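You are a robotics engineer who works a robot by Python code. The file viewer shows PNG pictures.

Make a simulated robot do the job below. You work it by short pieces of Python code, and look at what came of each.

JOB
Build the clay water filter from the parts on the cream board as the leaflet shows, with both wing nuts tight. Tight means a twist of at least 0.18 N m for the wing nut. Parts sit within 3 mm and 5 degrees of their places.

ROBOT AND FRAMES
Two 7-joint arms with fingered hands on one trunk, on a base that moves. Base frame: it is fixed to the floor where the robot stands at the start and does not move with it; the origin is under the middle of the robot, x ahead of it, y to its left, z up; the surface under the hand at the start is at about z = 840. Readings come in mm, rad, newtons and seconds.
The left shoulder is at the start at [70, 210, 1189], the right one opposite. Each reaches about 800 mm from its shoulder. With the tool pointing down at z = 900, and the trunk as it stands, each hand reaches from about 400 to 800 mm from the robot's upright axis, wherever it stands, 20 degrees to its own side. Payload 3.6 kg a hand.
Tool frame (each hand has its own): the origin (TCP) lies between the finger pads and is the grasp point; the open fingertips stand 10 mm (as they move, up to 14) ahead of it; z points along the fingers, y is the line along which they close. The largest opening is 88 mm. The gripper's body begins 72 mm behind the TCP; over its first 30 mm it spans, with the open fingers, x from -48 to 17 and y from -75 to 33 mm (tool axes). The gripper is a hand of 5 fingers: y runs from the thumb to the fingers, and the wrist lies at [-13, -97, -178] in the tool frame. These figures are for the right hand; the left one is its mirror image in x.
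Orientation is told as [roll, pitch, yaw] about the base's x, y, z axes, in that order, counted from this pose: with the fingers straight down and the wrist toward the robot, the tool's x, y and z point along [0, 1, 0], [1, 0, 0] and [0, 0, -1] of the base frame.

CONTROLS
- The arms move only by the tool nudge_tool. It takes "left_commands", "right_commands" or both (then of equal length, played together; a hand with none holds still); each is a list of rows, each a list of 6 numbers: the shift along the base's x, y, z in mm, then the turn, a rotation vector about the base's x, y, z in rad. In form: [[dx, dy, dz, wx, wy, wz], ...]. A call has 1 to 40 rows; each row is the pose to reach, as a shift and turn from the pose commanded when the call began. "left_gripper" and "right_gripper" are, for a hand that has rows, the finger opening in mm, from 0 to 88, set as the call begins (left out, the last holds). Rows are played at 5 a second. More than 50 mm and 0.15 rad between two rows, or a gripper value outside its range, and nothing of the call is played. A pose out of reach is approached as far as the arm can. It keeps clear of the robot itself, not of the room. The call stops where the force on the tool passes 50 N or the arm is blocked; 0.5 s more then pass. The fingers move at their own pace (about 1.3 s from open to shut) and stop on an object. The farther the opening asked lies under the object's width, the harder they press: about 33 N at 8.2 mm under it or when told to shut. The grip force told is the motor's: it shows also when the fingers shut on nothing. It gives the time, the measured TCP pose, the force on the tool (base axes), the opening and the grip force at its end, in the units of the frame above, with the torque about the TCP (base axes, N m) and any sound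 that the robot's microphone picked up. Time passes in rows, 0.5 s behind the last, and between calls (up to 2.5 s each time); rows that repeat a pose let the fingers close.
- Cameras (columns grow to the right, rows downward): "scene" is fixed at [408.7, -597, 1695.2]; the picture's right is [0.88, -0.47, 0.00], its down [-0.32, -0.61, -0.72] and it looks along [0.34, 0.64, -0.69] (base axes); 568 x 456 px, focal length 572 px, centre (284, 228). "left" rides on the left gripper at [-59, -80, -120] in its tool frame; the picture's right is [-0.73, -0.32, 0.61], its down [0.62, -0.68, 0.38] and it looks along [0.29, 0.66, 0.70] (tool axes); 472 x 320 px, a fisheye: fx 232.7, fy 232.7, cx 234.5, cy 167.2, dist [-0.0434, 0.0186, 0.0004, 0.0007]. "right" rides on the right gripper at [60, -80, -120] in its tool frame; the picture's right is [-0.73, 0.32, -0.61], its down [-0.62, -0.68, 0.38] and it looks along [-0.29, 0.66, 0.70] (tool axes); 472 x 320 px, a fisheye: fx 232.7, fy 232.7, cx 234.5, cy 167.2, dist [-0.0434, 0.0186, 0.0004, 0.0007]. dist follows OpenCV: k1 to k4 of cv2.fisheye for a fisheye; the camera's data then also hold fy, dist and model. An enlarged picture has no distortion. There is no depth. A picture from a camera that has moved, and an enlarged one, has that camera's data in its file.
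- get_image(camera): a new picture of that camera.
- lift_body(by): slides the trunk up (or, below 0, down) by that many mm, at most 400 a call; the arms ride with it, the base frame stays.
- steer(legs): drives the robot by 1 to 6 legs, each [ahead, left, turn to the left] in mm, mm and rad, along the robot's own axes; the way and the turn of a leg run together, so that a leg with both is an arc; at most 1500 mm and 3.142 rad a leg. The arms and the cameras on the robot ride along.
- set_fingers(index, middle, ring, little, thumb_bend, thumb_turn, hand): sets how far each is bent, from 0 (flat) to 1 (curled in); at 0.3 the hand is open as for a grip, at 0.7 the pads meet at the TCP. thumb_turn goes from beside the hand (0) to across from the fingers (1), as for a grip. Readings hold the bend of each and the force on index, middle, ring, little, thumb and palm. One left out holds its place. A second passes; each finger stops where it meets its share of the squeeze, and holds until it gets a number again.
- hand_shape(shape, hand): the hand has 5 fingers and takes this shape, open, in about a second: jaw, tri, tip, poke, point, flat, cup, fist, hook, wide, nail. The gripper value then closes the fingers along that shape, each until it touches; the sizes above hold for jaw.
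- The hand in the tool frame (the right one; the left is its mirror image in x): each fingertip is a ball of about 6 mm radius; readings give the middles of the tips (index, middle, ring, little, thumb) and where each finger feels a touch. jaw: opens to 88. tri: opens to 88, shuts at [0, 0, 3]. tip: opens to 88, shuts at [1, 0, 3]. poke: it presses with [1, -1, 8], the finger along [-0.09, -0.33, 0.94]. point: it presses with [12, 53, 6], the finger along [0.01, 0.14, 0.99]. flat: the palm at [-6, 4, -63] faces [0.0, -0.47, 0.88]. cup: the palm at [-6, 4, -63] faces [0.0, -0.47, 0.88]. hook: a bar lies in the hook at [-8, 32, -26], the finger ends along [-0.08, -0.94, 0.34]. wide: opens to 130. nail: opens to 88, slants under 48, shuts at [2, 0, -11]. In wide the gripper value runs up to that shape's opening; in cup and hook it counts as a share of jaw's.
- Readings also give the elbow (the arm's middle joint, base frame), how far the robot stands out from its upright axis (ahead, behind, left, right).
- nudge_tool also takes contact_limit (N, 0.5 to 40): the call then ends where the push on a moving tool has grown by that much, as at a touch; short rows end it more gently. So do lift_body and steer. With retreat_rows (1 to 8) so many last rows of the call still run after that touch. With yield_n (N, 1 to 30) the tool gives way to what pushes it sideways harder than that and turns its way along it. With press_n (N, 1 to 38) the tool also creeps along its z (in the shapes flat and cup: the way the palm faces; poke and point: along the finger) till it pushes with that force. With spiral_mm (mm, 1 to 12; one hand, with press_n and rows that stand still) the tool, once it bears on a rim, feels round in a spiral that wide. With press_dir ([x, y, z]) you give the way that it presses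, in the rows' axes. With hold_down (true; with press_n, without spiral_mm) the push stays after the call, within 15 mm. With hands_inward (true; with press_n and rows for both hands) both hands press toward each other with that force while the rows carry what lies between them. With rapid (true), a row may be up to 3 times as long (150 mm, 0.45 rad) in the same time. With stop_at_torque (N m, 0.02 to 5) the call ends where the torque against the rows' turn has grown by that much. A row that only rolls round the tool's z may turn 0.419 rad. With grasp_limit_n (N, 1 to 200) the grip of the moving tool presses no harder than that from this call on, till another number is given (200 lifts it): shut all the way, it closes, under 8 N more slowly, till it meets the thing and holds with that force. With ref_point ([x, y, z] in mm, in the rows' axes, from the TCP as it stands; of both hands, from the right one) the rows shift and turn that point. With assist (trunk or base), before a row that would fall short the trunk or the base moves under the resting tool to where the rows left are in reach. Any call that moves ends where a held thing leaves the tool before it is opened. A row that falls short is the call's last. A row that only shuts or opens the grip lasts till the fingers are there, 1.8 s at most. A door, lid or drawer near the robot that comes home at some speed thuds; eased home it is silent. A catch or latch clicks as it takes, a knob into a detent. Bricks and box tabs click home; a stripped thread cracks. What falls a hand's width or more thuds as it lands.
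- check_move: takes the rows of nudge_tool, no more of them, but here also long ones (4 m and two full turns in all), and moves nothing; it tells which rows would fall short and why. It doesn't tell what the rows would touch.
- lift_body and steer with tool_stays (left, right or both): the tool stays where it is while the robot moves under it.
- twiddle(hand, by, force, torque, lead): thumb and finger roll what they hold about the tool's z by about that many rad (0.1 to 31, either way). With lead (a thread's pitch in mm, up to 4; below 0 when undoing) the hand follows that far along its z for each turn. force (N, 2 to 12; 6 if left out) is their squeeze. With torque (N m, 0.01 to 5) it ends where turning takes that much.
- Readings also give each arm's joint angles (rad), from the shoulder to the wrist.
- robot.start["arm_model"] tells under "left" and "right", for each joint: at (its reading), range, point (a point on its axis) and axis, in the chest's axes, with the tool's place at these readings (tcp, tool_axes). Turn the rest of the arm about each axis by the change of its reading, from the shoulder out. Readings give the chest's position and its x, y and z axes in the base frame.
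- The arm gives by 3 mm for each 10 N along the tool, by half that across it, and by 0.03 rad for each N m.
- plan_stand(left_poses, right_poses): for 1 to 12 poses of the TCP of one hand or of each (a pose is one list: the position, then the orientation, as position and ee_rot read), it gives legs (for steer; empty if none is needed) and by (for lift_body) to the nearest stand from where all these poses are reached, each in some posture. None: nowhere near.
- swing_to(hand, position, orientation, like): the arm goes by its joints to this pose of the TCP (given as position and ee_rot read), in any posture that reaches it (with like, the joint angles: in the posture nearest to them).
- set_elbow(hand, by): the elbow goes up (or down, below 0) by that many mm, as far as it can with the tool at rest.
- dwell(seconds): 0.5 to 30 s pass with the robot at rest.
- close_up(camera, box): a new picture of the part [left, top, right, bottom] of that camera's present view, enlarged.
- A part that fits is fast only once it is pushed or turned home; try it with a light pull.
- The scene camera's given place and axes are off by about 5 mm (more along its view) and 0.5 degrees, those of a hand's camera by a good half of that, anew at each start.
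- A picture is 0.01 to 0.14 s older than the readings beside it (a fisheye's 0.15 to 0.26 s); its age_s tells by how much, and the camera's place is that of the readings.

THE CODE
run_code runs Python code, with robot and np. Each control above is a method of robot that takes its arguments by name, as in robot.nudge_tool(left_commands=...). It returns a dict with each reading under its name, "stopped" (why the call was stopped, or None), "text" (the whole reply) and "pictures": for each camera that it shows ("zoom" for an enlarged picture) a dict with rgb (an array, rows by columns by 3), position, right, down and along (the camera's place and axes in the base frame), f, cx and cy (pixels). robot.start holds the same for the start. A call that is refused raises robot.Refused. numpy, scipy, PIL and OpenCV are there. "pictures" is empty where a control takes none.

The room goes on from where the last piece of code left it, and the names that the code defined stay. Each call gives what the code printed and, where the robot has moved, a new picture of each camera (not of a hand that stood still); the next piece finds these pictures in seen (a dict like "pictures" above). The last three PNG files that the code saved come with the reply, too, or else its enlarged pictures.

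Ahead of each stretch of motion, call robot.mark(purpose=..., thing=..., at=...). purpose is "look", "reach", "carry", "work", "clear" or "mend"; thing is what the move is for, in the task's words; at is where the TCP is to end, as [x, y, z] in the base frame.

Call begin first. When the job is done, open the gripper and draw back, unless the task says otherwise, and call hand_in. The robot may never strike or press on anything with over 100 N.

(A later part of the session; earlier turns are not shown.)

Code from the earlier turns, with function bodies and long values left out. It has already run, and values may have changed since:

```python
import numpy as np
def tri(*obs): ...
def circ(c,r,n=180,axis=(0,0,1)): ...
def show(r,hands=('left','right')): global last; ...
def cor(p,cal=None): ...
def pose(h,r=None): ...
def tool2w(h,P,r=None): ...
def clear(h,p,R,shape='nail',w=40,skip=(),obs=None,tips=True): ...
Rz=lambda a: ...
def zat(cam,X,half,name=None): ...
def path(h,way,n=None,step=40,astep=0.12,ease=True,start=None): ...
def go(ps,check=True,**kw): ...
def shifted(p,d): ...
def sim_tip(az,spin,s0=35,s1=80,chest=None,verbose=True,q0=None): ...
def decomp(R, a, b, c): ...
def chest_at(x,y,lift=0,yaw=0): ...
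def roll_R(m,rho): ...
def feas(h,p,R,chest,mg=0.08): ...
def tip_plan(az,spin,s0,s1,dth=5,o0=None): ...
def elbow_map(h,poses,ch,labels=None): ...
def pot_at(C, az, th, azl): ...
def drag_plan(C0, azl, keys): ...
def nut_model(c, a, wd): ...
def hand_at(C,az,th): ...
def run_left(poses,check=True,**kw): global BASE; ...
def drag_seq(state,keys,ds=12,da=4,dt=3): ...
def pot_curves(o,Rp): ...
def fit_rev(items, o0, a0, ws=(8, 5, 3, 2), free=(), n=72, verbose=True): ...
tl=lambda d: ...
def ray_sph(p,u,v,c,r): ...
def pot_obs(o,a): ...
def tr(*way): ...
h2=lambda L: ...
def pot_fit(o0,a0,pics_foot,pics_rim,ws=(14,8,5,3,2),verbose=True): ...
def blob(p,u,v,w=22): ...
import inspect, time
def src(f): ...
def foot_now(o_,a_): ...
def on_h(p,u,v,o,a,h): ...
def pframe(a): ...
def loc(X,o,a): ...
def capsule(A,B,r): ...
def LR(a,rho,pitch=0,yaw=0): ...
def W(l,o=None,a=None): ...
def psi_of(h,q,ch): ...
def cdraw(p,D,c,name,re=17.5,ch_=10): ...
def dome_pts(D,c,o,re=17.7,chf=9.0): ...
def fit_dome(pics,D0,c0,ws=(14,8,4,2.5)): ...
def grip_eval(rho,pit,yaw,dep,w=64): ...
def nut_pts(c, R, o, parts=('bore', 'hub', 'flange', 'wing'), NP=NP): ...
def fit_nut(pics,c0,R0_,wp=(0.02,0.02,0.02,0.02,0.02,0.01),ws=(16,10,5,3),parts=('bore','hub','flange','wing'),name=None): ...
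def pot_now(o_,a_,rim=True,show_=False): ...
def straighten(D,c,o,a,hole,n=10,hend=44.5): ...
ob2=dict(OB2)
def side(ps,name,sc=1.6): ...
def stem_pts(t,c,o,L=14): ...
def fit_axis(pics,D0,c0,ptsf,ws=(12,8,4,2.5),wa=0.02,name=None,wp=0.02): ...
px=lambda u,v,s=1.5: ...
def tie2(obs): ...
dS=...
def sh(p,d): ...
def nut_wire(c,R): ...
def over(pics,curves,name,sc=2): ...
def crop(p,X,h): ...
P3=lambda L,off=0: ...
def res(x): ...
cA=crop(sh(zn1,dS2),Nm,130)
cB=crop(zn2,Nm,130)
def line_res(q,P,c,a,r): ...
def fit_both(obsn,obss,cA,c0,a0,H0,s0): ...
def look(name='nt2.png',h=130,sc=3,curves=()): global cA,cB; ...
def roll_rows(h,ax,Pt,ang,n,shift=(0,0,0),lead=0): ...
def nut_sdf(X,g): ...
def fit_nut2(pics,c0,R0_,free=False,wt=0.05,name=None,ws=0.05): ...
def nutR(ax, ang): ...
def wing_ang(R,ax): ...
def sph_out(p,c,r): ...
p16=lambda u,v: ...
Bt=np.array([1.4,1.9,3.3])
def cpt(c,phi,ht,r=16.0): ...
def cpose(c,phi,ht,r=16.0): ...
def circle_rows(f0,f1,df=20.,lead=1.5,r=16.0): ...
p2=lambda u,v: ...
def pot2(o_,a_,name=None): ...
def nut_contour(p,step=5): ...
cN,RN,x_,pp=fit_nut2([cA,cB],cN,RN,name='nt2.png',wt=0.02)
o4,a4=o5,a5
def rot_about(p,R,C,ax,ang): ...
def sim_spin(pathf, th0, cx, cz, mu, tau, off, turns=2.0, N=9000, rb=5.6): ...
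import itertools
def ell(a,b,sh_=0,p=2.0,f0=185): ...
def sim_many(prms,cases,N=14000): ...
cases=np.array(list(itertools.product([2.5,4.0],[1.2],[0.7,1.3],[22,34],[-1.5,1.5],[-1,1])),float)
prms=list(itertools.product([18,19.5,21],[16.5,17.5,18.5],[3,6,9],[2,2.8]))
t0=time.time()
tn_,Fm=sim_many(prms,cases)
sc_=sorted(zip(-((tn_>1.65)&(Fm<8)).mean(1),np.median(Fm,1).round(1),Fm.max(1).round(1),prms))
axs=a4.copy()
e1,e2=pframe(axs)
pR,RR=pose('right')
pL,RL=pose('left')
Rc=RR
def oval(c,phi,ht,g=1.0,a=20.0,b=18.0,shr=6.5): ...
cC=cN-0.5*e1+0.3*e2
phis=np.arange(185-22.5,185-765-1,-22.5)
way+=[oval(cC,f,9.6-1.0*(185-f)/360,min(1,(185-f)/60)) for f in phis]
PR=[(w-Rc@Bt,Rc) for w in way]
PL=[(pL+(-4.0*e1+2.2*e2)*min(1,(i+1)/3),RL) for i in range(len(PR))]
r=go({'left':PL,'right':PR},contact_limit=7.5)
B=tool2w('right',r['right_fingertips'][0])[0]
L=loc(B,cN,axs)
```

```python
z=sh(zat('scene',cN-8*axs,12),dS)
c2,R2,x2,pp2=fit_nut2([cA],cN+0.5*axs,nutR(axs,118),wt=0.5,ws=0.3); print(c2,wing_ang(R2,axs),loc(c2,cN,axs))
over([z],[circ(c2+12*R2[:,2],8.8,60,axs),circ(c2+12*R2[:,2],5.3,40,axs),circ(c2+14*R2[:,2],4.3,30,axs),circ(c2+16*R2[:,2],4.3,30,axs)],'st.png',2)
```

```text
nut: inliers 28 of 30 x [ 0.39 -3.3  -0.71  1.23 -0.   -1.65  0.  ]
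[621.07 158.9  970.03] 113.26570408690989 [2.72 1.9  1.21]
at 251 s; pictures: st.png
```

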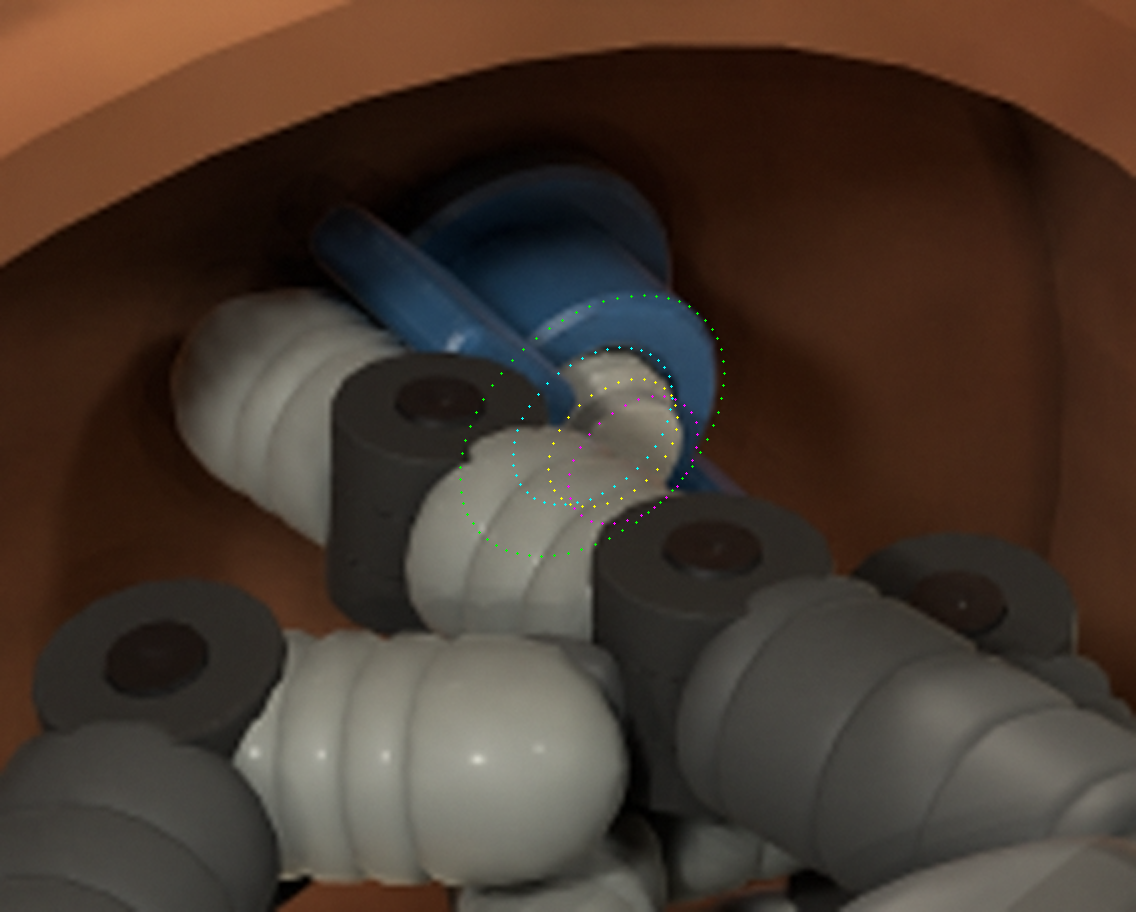

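```python
PHI=-580.0
def spin(dphi,lim=7,lead=1.0,df=22.5):
    global PHI
    ph=np.arange(PHI-df,PHI-dphi-0.1,-df); z3=np.zeros(3)
    rows=[[*map(float,oval(z3,f,-lead*(PHI-f)/360)-oval(z3,PHI,0)),0,0,0] for f in ph]
    r=robot.nudge_tool(right_commands=rows,contact_limit=lim); show(r); PHI=ph[-1]
    B=tool2w('right',r['right_fingertips'][0])[0]; L=loc(B,cN,axs); print(PHI,L,np.degrees(np.arctan2(L[1],L[0])),r['right_fingertips'][0],r['right_touch'][0]); return r
r=spin(180)
look(h=200,sc=2)
```

```text
t 253.9 stopped: None
left pos [604.1, 246.1, 971.3] rot [-1.156, 0.777, 0.42] F [0.8, 0.9, 0.4] M [0.01, 0.05, 0.07] w 35.3 gf 25.8
   q [1.676, 0.815, -2.45, 2.012, 2.824, 0.316, 0.798] ff [12.4, 14.7, 0.0, 0.0, 26.0, 0.0]
right pos [627.6, 149.5, 955.6] rot [1.585, 0.087, 0.018] F [3.9, 0.5, 0.2] M [-0.02, 0.01, -0.02] w 0.0 gf 0.1
   q [0.646, 0.686, -1.37, 1.524, 0.782, 0.38, 1.712] ff [3.1, 0.0, 0.0, 0.0, 0.0, 0.1]
TEXT: right joints allow a turn about the tool's z of: [1.047, -1.047]
-760.0 [ 15.12 -12.57  -6.18] -39.73892674152046 [0.6, 7.1, 4.2] [-0.4, 4.5, 0.4]
at 254 s; pictures: scene, right, nt2.png
```

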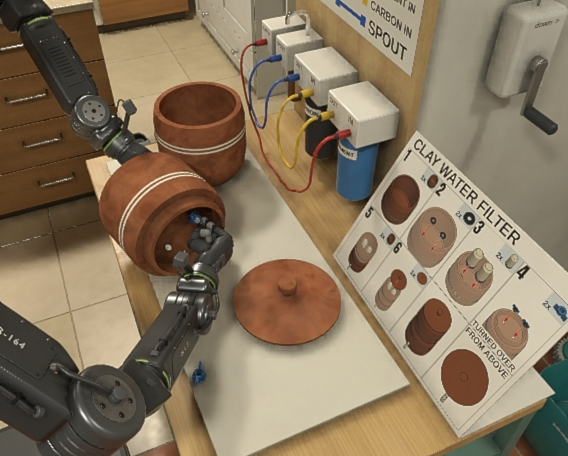

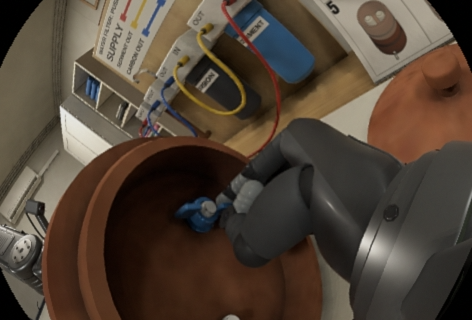

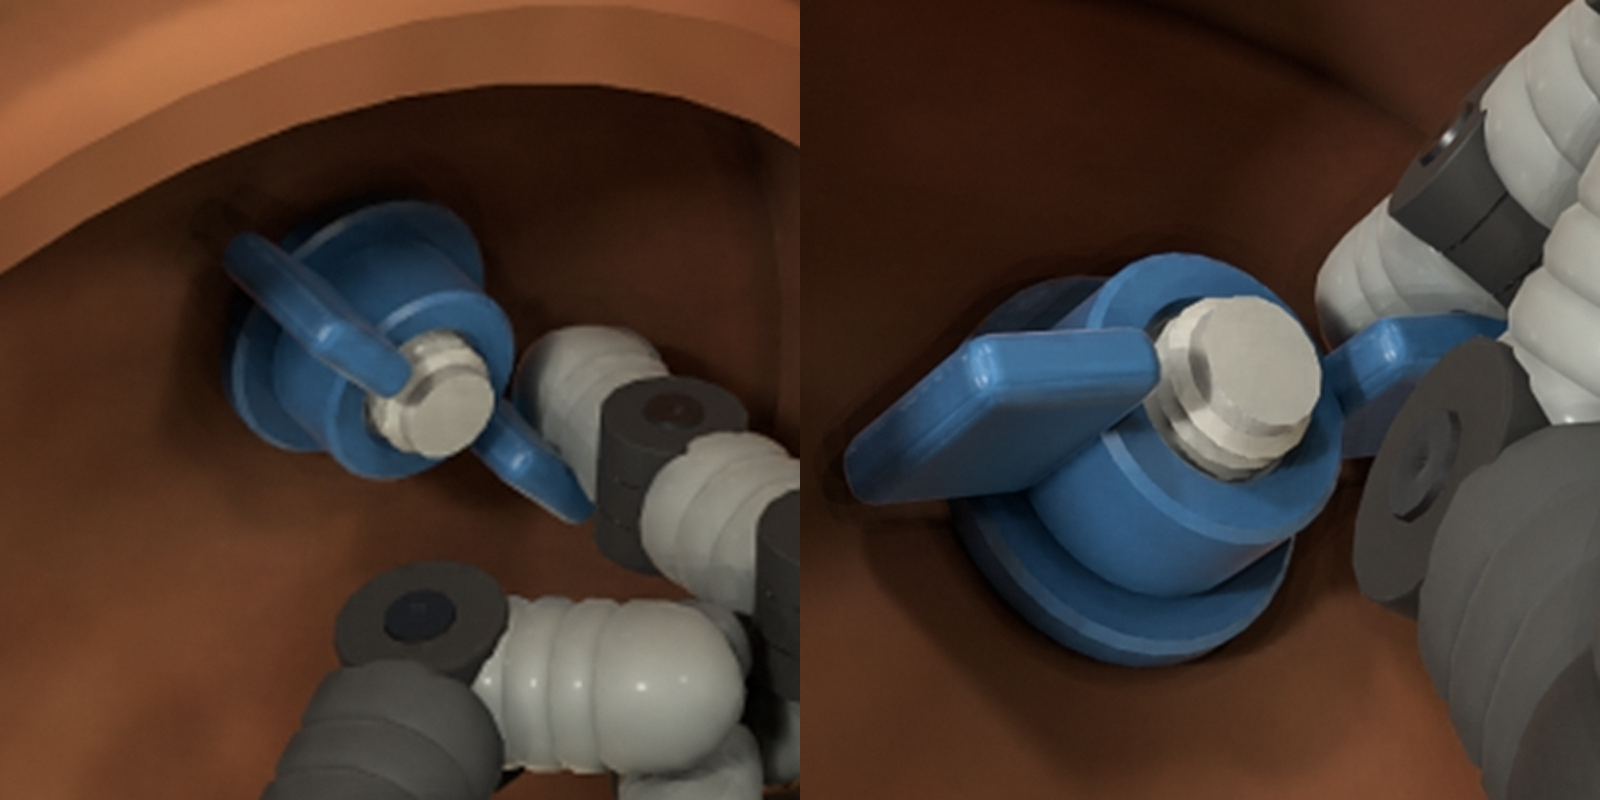

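```python
c2,R2,x_,pp=fit_nut2([cA,cB],cN+0.5*axs,nutR(axs,123),wt=0.05,name='nt2.png'); print(c2,(-R2[:,2]).round(3),wing_ang(R2,axs),loc(c2,cN,axs))
Tp,e_=tri((cor(pp[0]),*p2(449,414)),(cor(pp[1]),*p2(1254-800,363))); print('tip above flange',R2.T@(Tp-c2),e_)
o5,a5=pot2(o4,a4); print(o5,a5.round(3),loc(c2,o5,a5),loc(Tp,o5,a5))
```

```text
nut: inliers 149 of 250 x [-3.39 -1.3  -3.19  0.53  0.04  0.3   0.11]
[620.81 161.34 965.97] [-0.21  0.98 -0.03] 123.86250359115095 [ 2.94 -2.14  3.69]
tip above flange [ 0.3   0.12 15.7 ] [0.14, 0.14]
rh [[72.4, 0.0], [78.7, 0.0], [96.5, 20.7]] [(0, 54, 0.45), (0, 34, 0.23), (1, 47, 0.2), (1, 30, 0.49), (2, 54, 0.27), (2, 20, 0.28)]
[595.76 123.12 948.92] [-0.21  0.98 -0.02] [32.68 17.6  31.63] [32.31 17.93 15.94]
at 254 s; pictures: nt2.png
```

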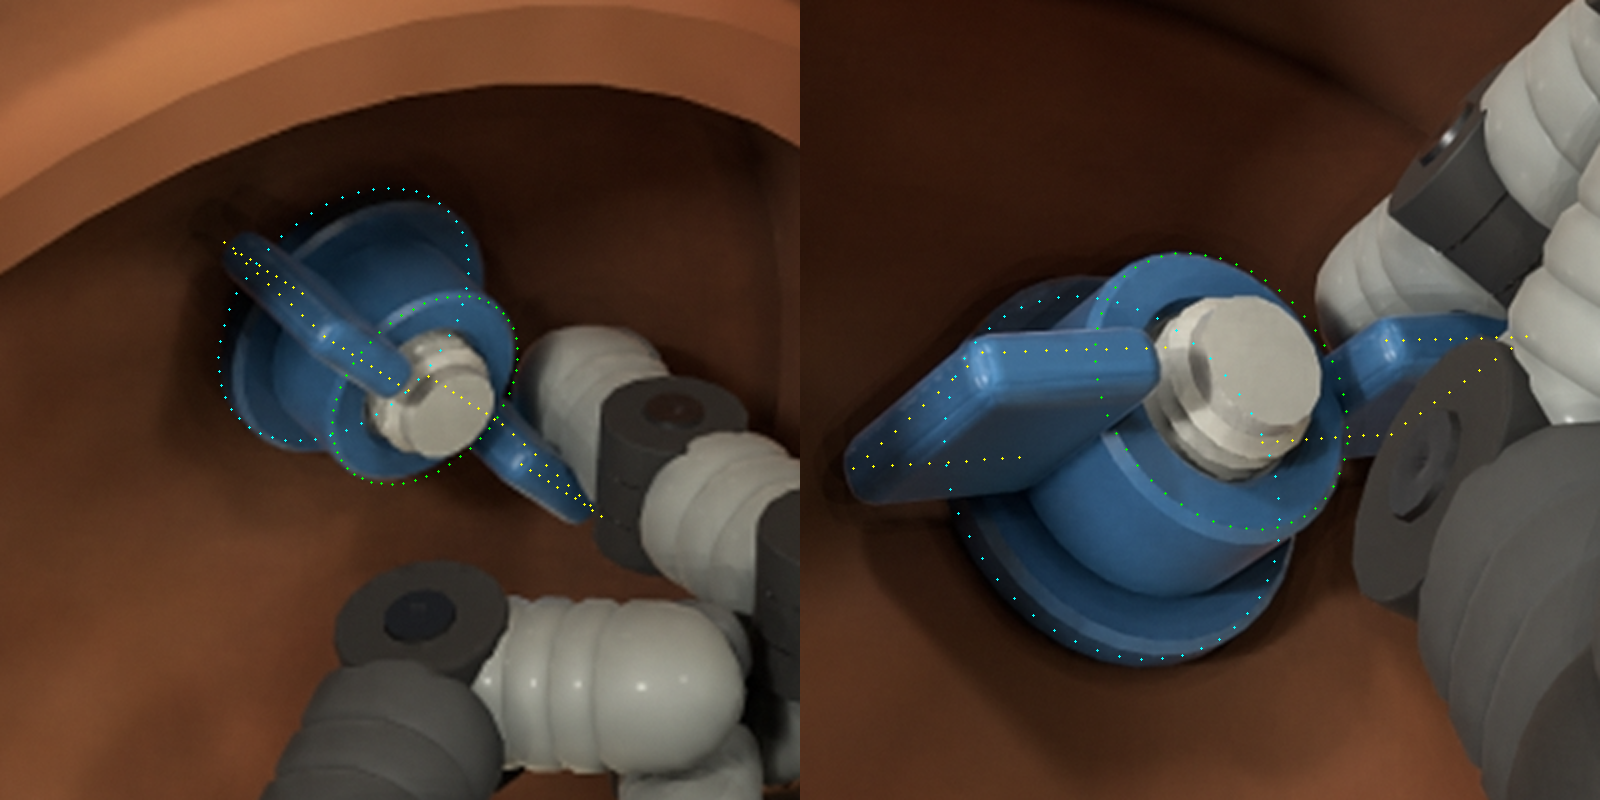

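```python
r=spin(180,lead=0.5)
look(h=200,sc=2)
```

```text
t 256.1 stopped: stopped in row 6 (right hand): the force on the tool changed by as much as was asked; the commanded pose now lies on the row's line, as far along as the tool got
left pos [601.6, 244.3, 970.9] rot [-1.178, 0.79, 0.377] F [-1.6, -3.0, 0.8] M [-0.31, 0.01, -0.3] w 35.4 gf 26.1
   q [1.653, 0.833, -2.423, 2.004, 2.794, 0.276, 0.801] ff [11.2, 14.4, 0.0, 0.0, 26.1, 0.1]
right pos [605.2, 144.1, 953.9] rot [1.582, 0.094, 0.014] F [5.4, 1.4, -0.6] M [0.02, 0.03, -0.03] w 0.0 gf 0.1
   q [0.562, 0.728, -1.321, 1.607, 0.801, 0.358, 1.642] ff [5.3, 0.0, 0.1, 0.1, 0.0, 0.0]
TEXT: right joints allow a turn about the tool's z of: [1.047, -1.222] | stopped in row 6 (right hand): the force on the tool changed by as much as was asked; the commanded pose now lies on the row's line, as far along as the tool got
-940.0 [-13.63 -12.32  -7.43] -137.89327025789817 [2.1, 1.3, 3.1] [2.0, -2.0, 3.2]
at 256 s; pictures: scene, right, left, nt2.png
```

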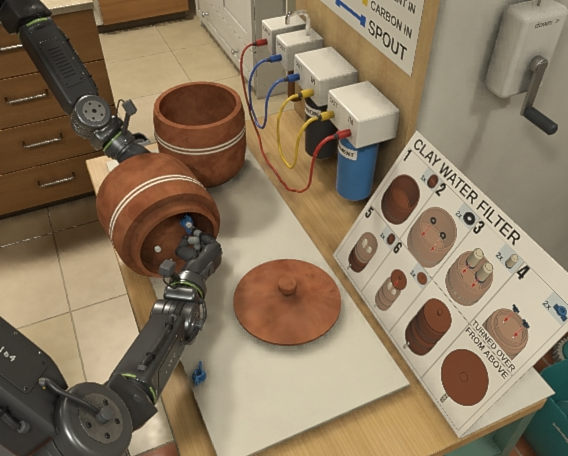

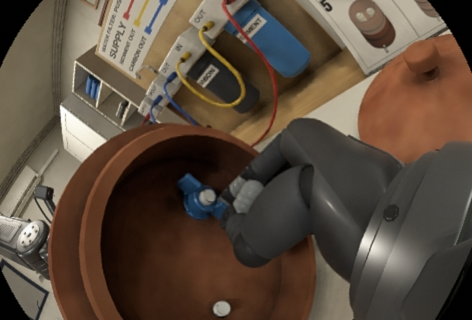

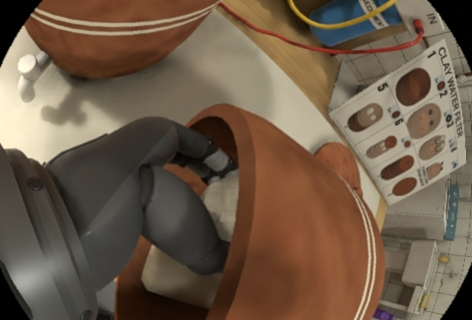

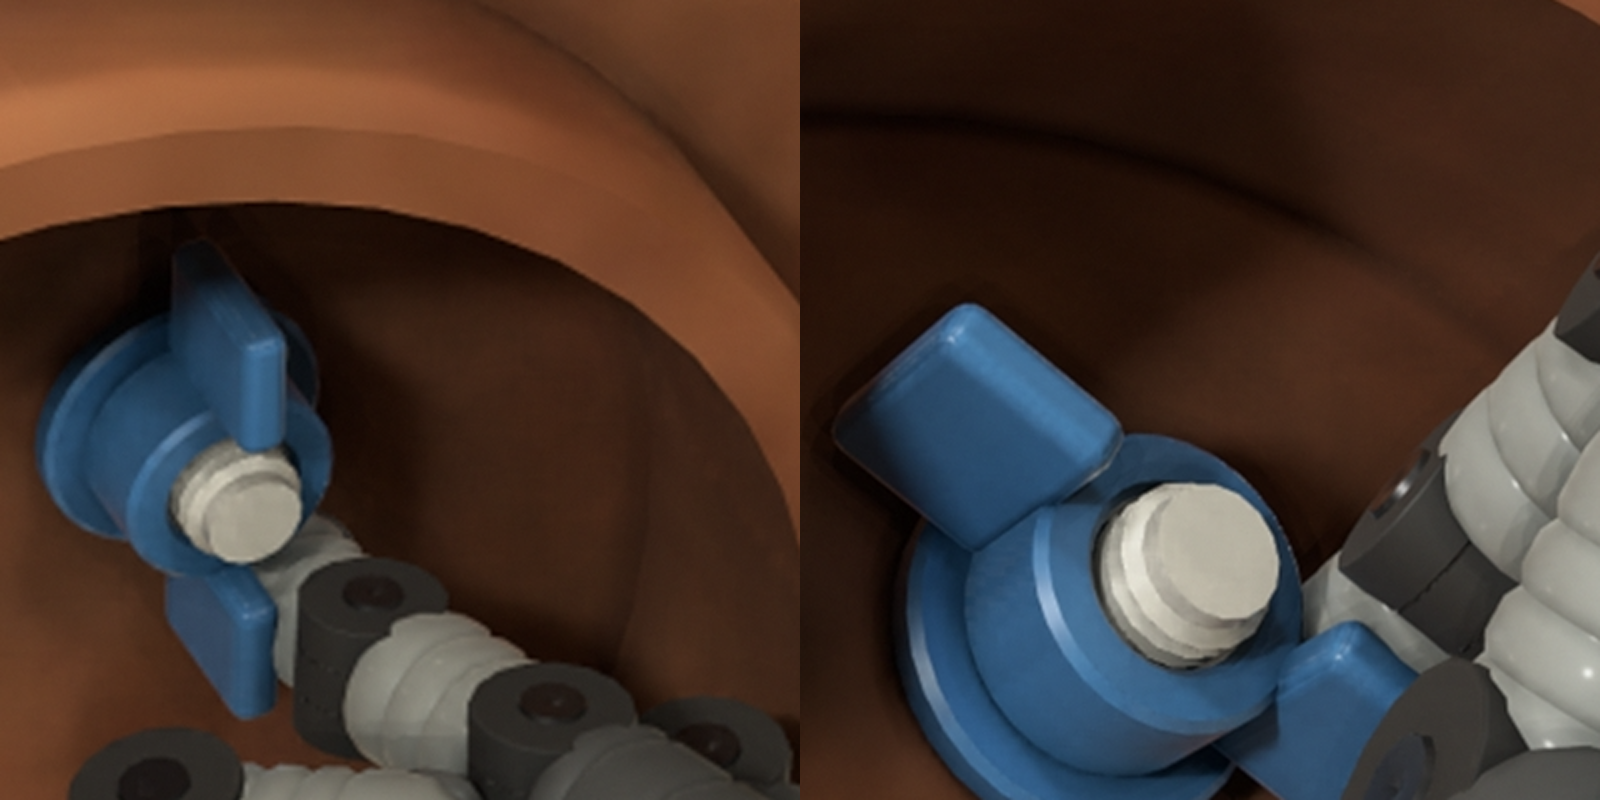

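```python
pR,RR=pose('right')
rows=[[*map(float,a_*e1+b_*e2-c_*axs),0,0,0] for a_,b_,c_ in [(6,0,0),(14,0,0),(21,0,2),(25,0,8),(24,3,20),(20,9,33),(17,13,38)]]
robot.mark(purpose='clear',thing='finger off the wing nut',at=[float(v) for v in (pR+rows[-1][:3]).round()])
r=robot.nudge_tool(right_commands=rows); show(r)
robot.mark(purpose='reach',thing='wing nut on the far candle',at=[620,147,968])
r=robot.hand_shape(shape='tri',hand='right'); show(r)
r=robot.dwell(seconds=0.5); last=r; print(r['left_mean force'],r['left_moment'],r['left_fingertips'],r['right_fingertips'])
look(h=200,sc=2)
```

```text
t 257.9 stopped: None
left pos [600.8, 245.3, 971.8] rot [-1.177, 0.785, 0.384] F [-2.7, -0.4, -2.6] M [-0.23, -0.08, -0.25] w 35.9 gf 26.2
   q [1.653, 0.833, -2.424, 2.002, 2.794, 0.279, 0.799] ff [12.0, 15.5, 0.0, 0.1, 26.1, 0.0]
right pos [627.4, 109.5, 966.2] rot [1.582, 0.094, 0.015] F [0.3, -0.5, -0.4] M [0.01, 0.04, -0.02] w 0.0 gf 0.2
   q [0.684, 0.792, -1.412, 1.564, 0.761, 0.426, 1.792] ff [0.0, 0.0, 0.0, 0.1, 0.0, 0.0]
TEXT: right joints allow a turn about the tool's z of: [1.047, -1.047]
t 258.9 stopped: None
left pos [600.8, 245.7, 971.8] rot [-1.176, 0.782, 0.386] F [-1.8, 0.6, -3.2] M [-0.18, -0.15, -0.21] w 35.7 gf 25.9
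   q [1.653, 0.833, -2.426, 2.005, 2.794, 0.288, 0.799] ff [12.3, 15.3, 0.1, 0.0, 24.6, 0.1]
right pos [627.5, 109.8, 966.2] rot [1.582, 0.092, 0.015] F [0.7, -0.2, 0.4] M [0.0, -0.03, 0.0] w 79.1 gf 0.1
   q [0.684, 0.792, -1.412, 1.564, 0.761, 0.428, 1.792] ff [0.1, 0.0, 0.0, 0.1, 0.0, 0.1]
[-2.27, 0.52, -2.62] [-0.16, -0.12, -0.19] [[-6.9, 25.4, 3.6], [7.8, 26.3, 4.6], [21.3, -4.3, -54.6], [31.4, -4.5, -58.1], [-0.9, -31.8, 2.0]] [[8.0, 48.5, 1.6], [-6.9, 50.4, 4.3], [-20.4, -6.0, -45.8], [-30.7, -6.8, -51.6], [-0.2, -50.4, 0.9]]
at 260 s; pictures: scene, right, nt2.png
```

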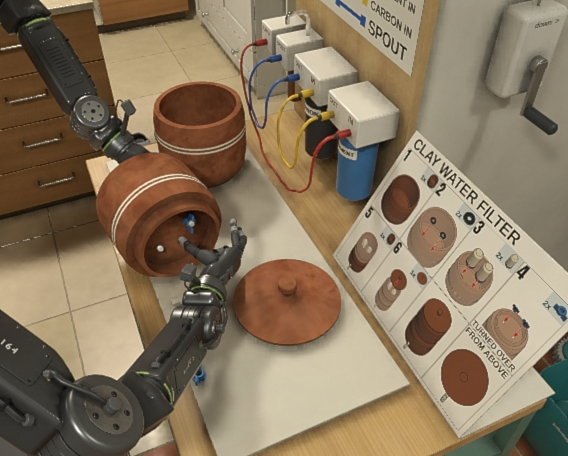

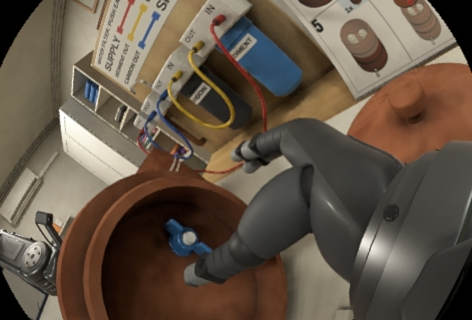

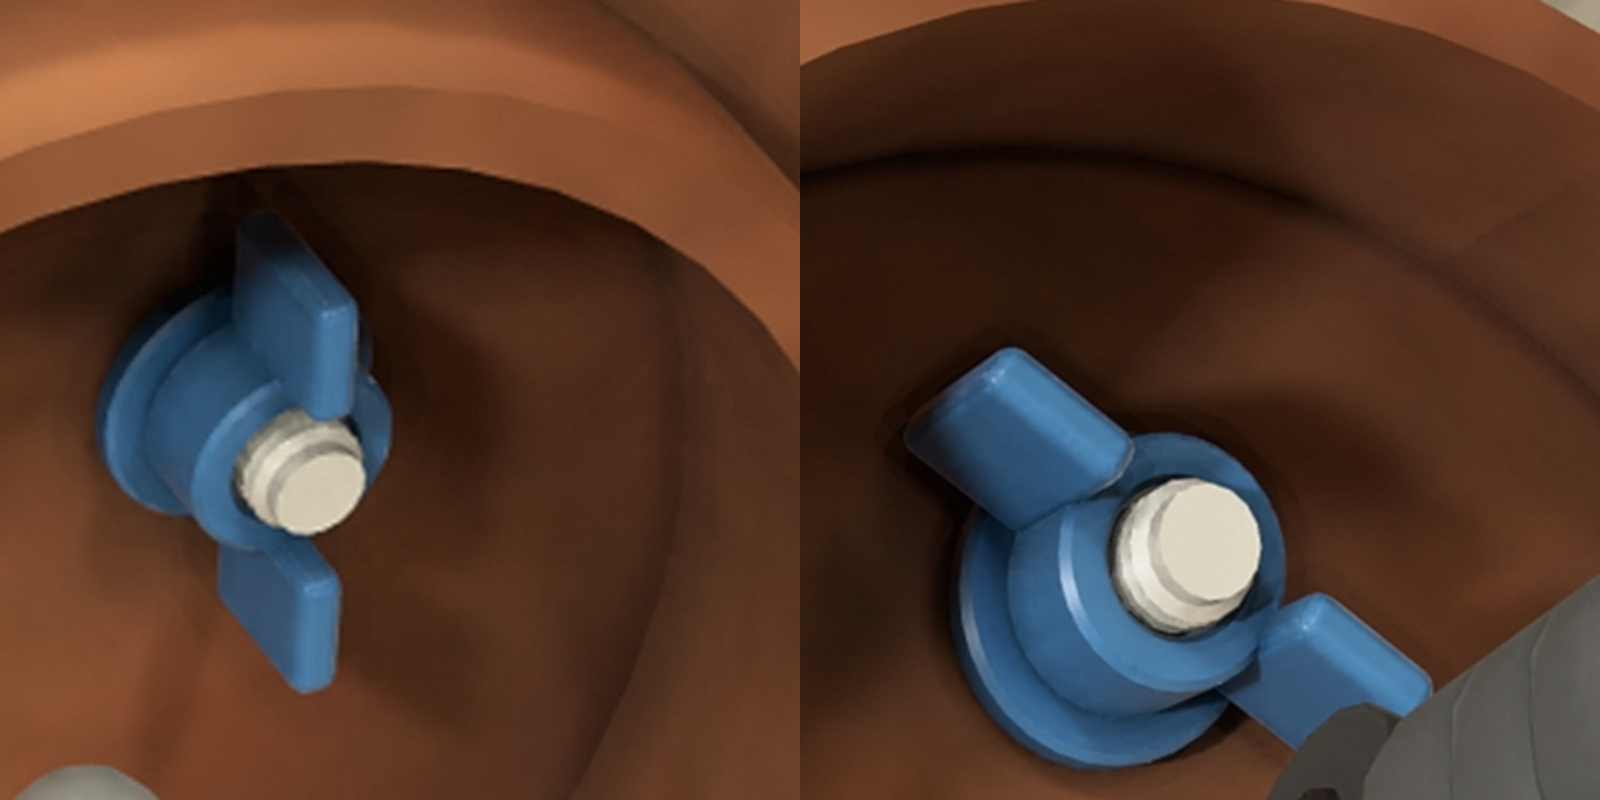

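```python
cN,RN,x_,pp=fit_nut2([cA,cB],c2+[-12,-1,3],nutR(axs,80),wt=0.05,name='nt2.png'); print(cN,(-RN[:,2]).round(3),wing_ang(RN,axs))
Tp,e_=tri((cor(pp[0]),*p2(321,493)),(cor(pp[1]),*p2(1210-800,540))); print('tip above flange',RN.T@(Tp-cN),e_)
o5,a5=pot2(o5+[-13,0,0],Rz(-3)@a5,'st.png'); print(o5,a5.round(3),loc(cN,o5,a5),loc(Tp,o5,a5))
```

```text
nut: inliers 246 of 398 x [-4.62 -0.96 -0.98 -0.84 -0.48 -0.14 -1.23]
[608.78 161.28 964.23] [-0.14  0.99  0.01] 79.62620278615445
tip above flange [-0.05 -0.04 15.98] [0.01, 0.01]
rh [[72.4, 0.0], [78.7, 0.0], [96.5, 20.7]] [(0, 17, 0.55), (0, 23, 0.71), (1, 39, 0.51), (1, 29, 0.27), (2, 32, 0.26), (2, 38, 0.57)]
[581.77 118.97 949.84] [-0.19  0.98 -0.06] [34.51 16.58 35.5 ] [33.8  15.46 19.58]
at 262 s; pictures: nt2.png, st.png
```

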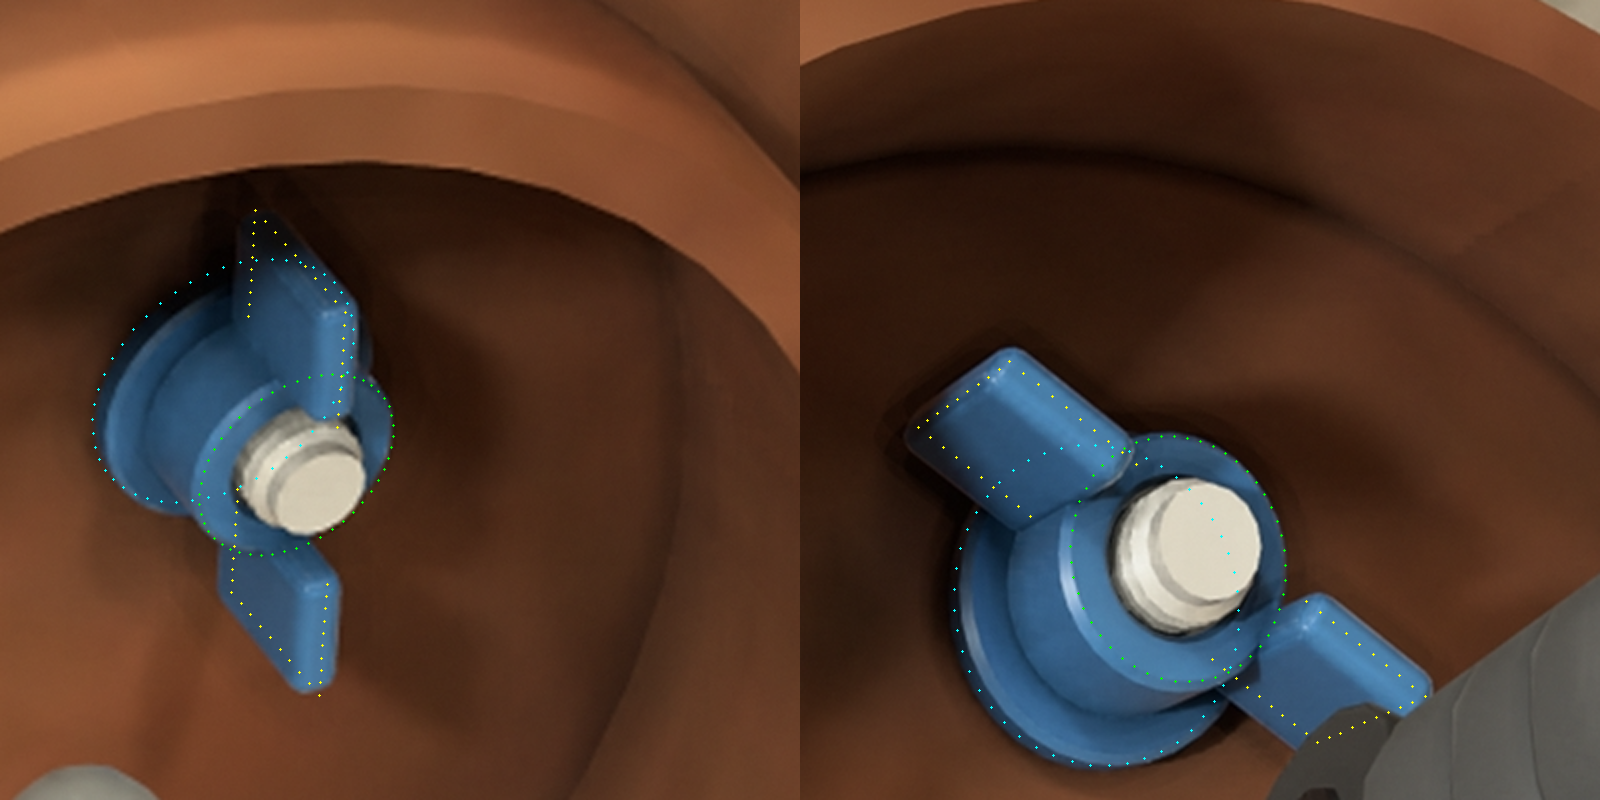

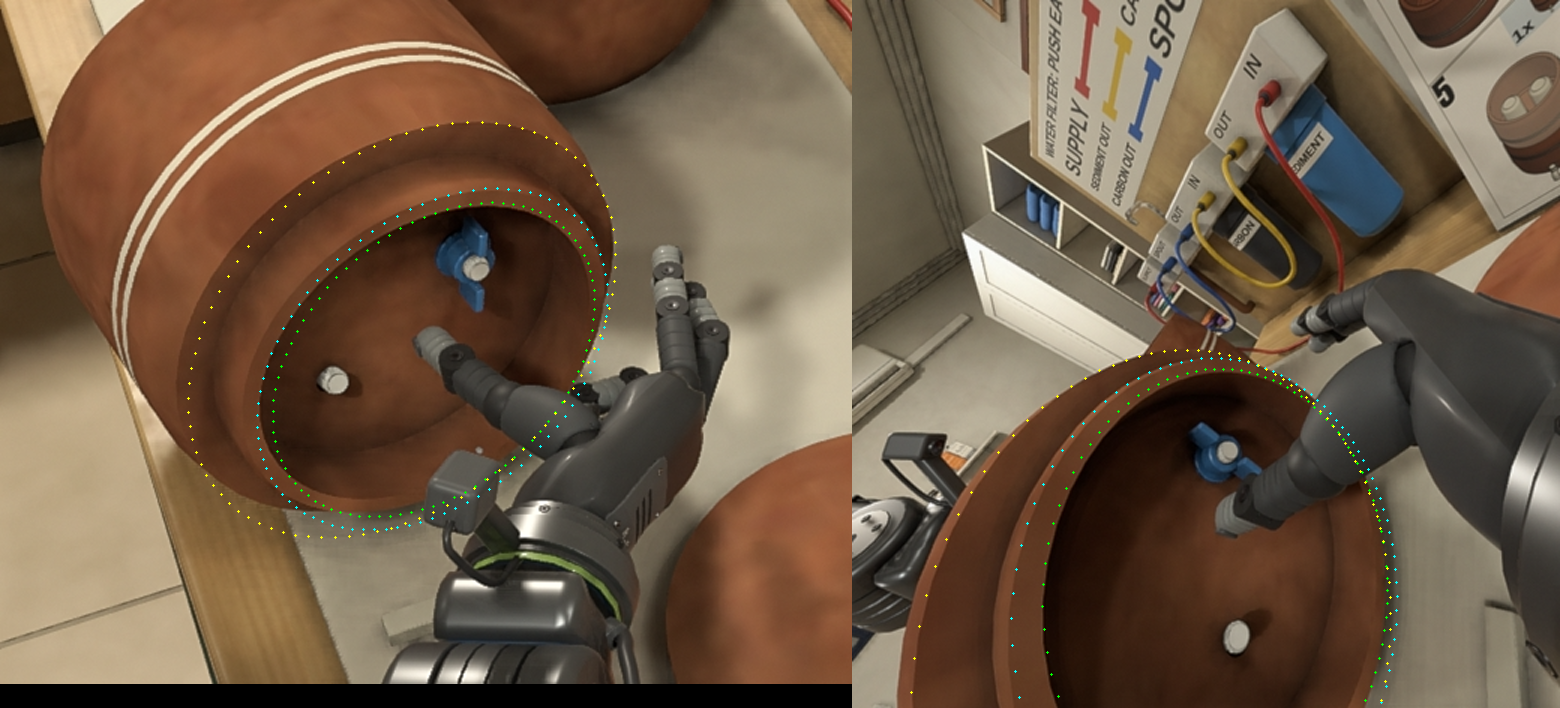

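```python
def pot3(o_,a_,name=None,ws=(20,12,8,5,3,2)):
    zf=shifted(sh(zat('scene',o_+10*a_,75),dS),x_[6]*dS/np.linalg.norm(dS)); zr=zat('right',o_+5*a_,150); zl=zat('left',o_+150*a_+[15,0,20],125)
    o,a=pot_fit(o_,a_,[zf,zr],[zl],ws=ws)
    if name:
        over([zf,zr],[circ(o,72.4,90,a),circ(o,78.7,90,a),circ(o+20.7*a,96.5,90,a)],name,1.5); over([zl],[circ(o+159.5*a,86.4,90,a),circ(o+159.5*a,95.4,90,a)],'zr.png',1.5)
    return o,a
a0=np.array([-0.14,0.99,0.0]); a0/=np.linalg.norm(a0)
o5,a5=pot3(np.array([579.,124.,949.]),a0,'st.png'); print(o5,a5.round(3))
look(h=200,sc=2); cN,RN,x_,pp=fit_nut2([cA,cB],cN,RN,wt=0.05,name='nt2.png'); print(cN,(-RN[:,2]).round(3),wing_ang(RN,axs),loc(cN,o5,a5))
```

```text
rh [[72.4, 0.0], [78.7, 0.0], [96.5, 20.7], [86.4, 159.5], [95.4, 159.5]] [(0, 56, 0.54), (0, 31, 0.45), (1, 52, 0.21), (1, 20, 0.67), (2, 54, 0.31), (2, 27, 0.26), (3, 38, 0.11), (4, 35, 0.08)]
[579.35 126.38 947.99] [-0.12  0.99  0.  ]
nut: inliers 243 of 381 x [-0.06  0.74 -0.02 -0.28  0.08  0.16 -1.2 ]
[608.05 161.19 964.3 ] [-0.13  0.99 -0.  ] 80.05916034638388 [32.68 16.29 31.12]
at 266 s; pictures: st.png, zr.png, nt2.png
```

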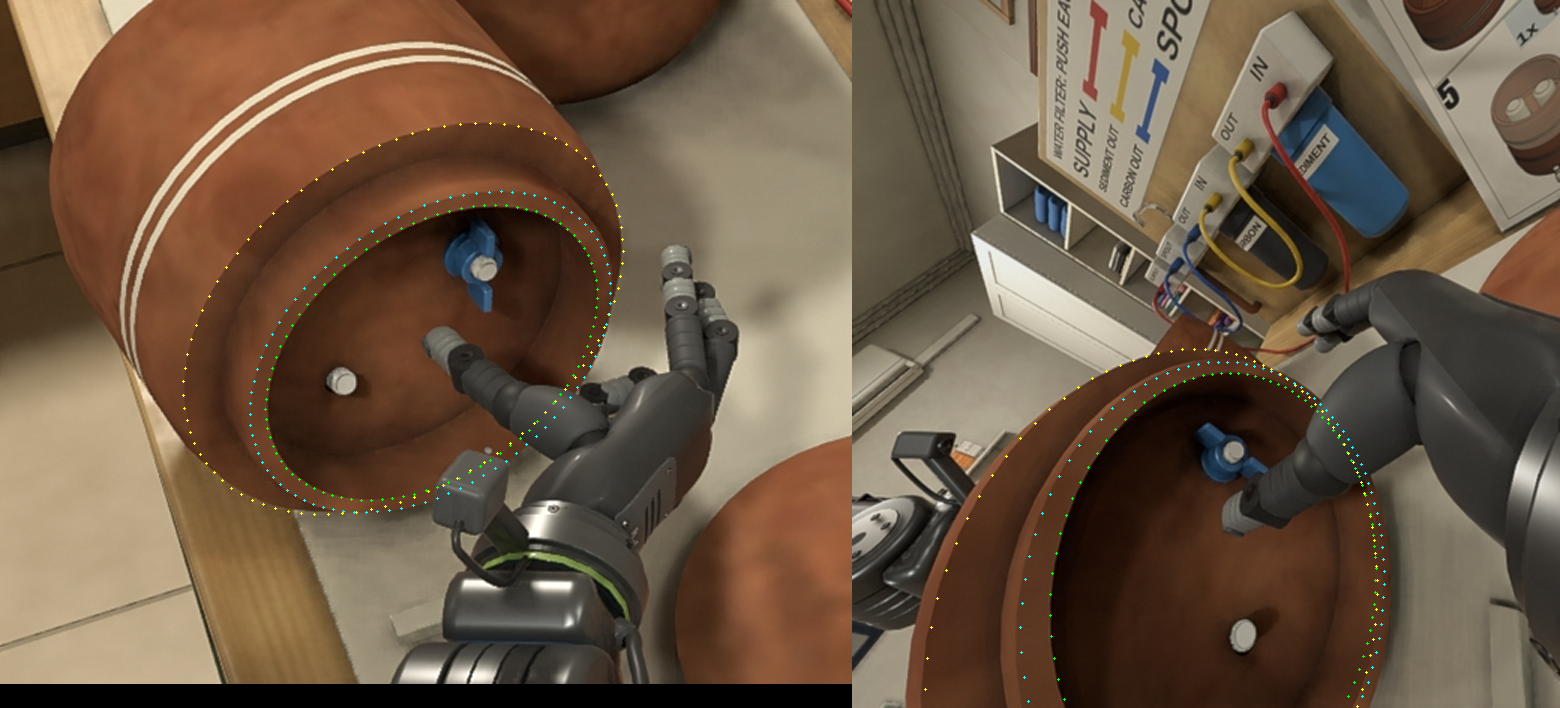

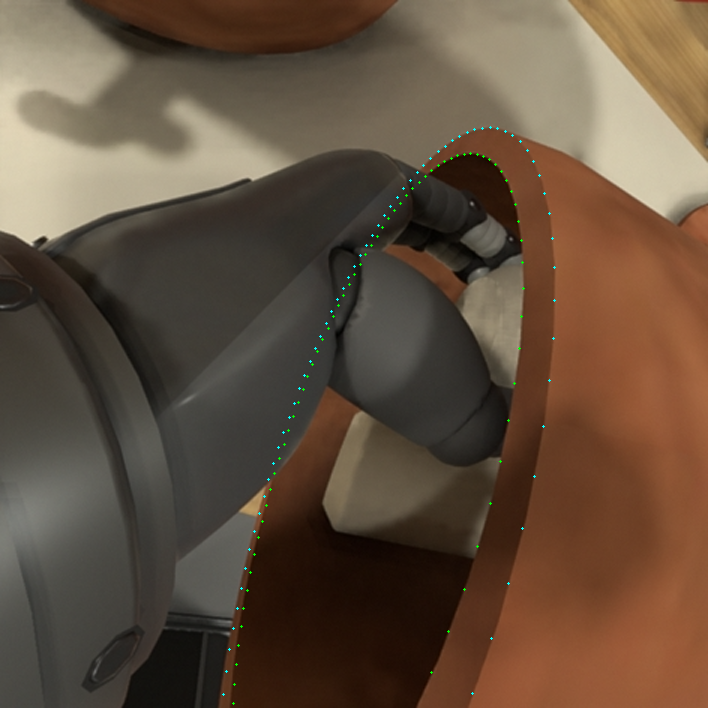

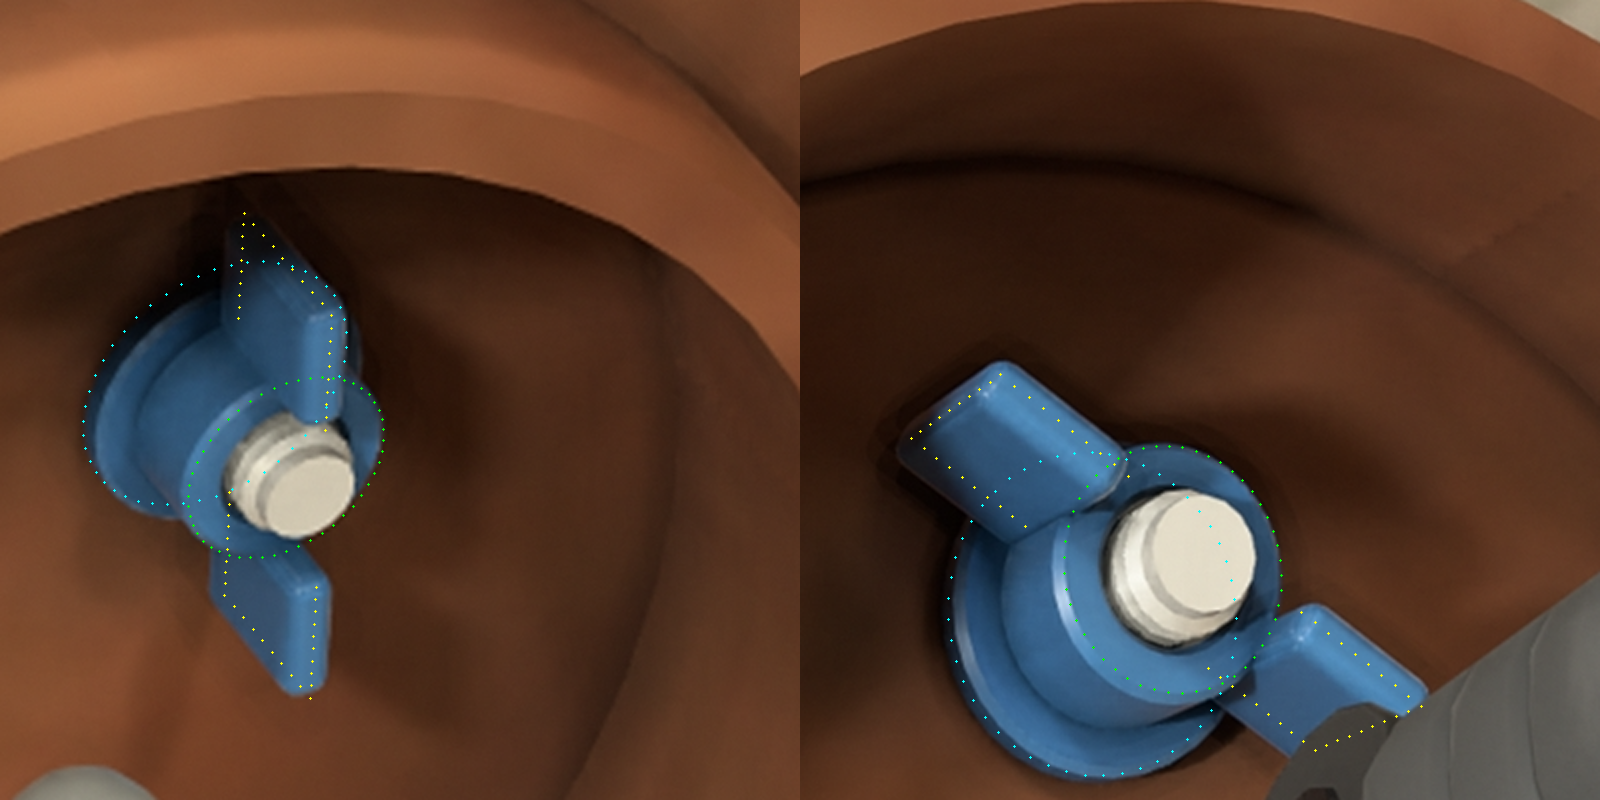

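```python
o4,a4=o5,a5; axs=-RN[:,2]+a4; axs/=np.linalg.norm(axs); e1,e2=pframe(axs); H_=cN.copy()
pR,RR=pose('right'); Rg=roll_R(axs,94); Pg=cN-Rg@np.array([-0.5,1.0,12.4])
PR=path('right',[(Pg-36*axs,Rg)],n=4,ease=False)+[(Pg-s_*axs,Rg) for s_ in (30,20,11,4,0)]
ob2['pot']=pot_obs(o4,a4); print(clear('right',Pg,Rg,'tri',26,obs=ob2,tips=False))
robot.mark(purpose='reach',thing='wing nut on the far candle',at=[float(v) for v in Pg.round()])
r=go({'right':PR},right_gripper=26); print(Pg,r['right_fingertips'])
look(h=200,sc=2); c2,R2,x_,pp=fit_nut2([cA,cB],cN,RN,wt=0.3,name='nt2.png'); pR,RR=pose('right'); print(c2,RR.T@(c2-pR),wing_ang(R2,axs))
```

```text
{'lower': (200.5, 45), 'lid': (55.0, 30), 'tap': (283.6, 45), 'bars': (48.5, 2), 'back': (191.4, 44), 'board': (37.2, 2), 'pot': (3.6, 42)}
t 268.7 stopped: None
right pos [607.4, 146.9, 964.9] rot [1.572, -0.075, 0.12] F [-1.3, -6.6, 1.3] M [0.0, -0.03, 0.03] w 24.8 gf 0.1
   q [0.695, 0.705, -1.45, 1.504, 0.646, 0.532, 1.731] ff [0.1, 2.4, 0.0, 0.0, 5.2, 0.1]
TEXT: right joints allow a turn about the tool's z of: [1.222, -0.873]
[608.58 148.76 964.73] [[7.6, 18.6, 3.3], [-6.7, 17.4, 2.1], [-20.4, -6.0, -45.8], [-31.2, -7.1, -51.0], [0.0, -19.2, 1.5]]
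nut: inliers 243 of 305 x [ 3.6  -0.67  3.29  0.34  0.15 -0.24 -0.87]
[609.75 158.1  967.74] [ 2.54  3.88 10.84] 79.37064676040767
at 269 s; pictures: scene, right, nt2.png
```

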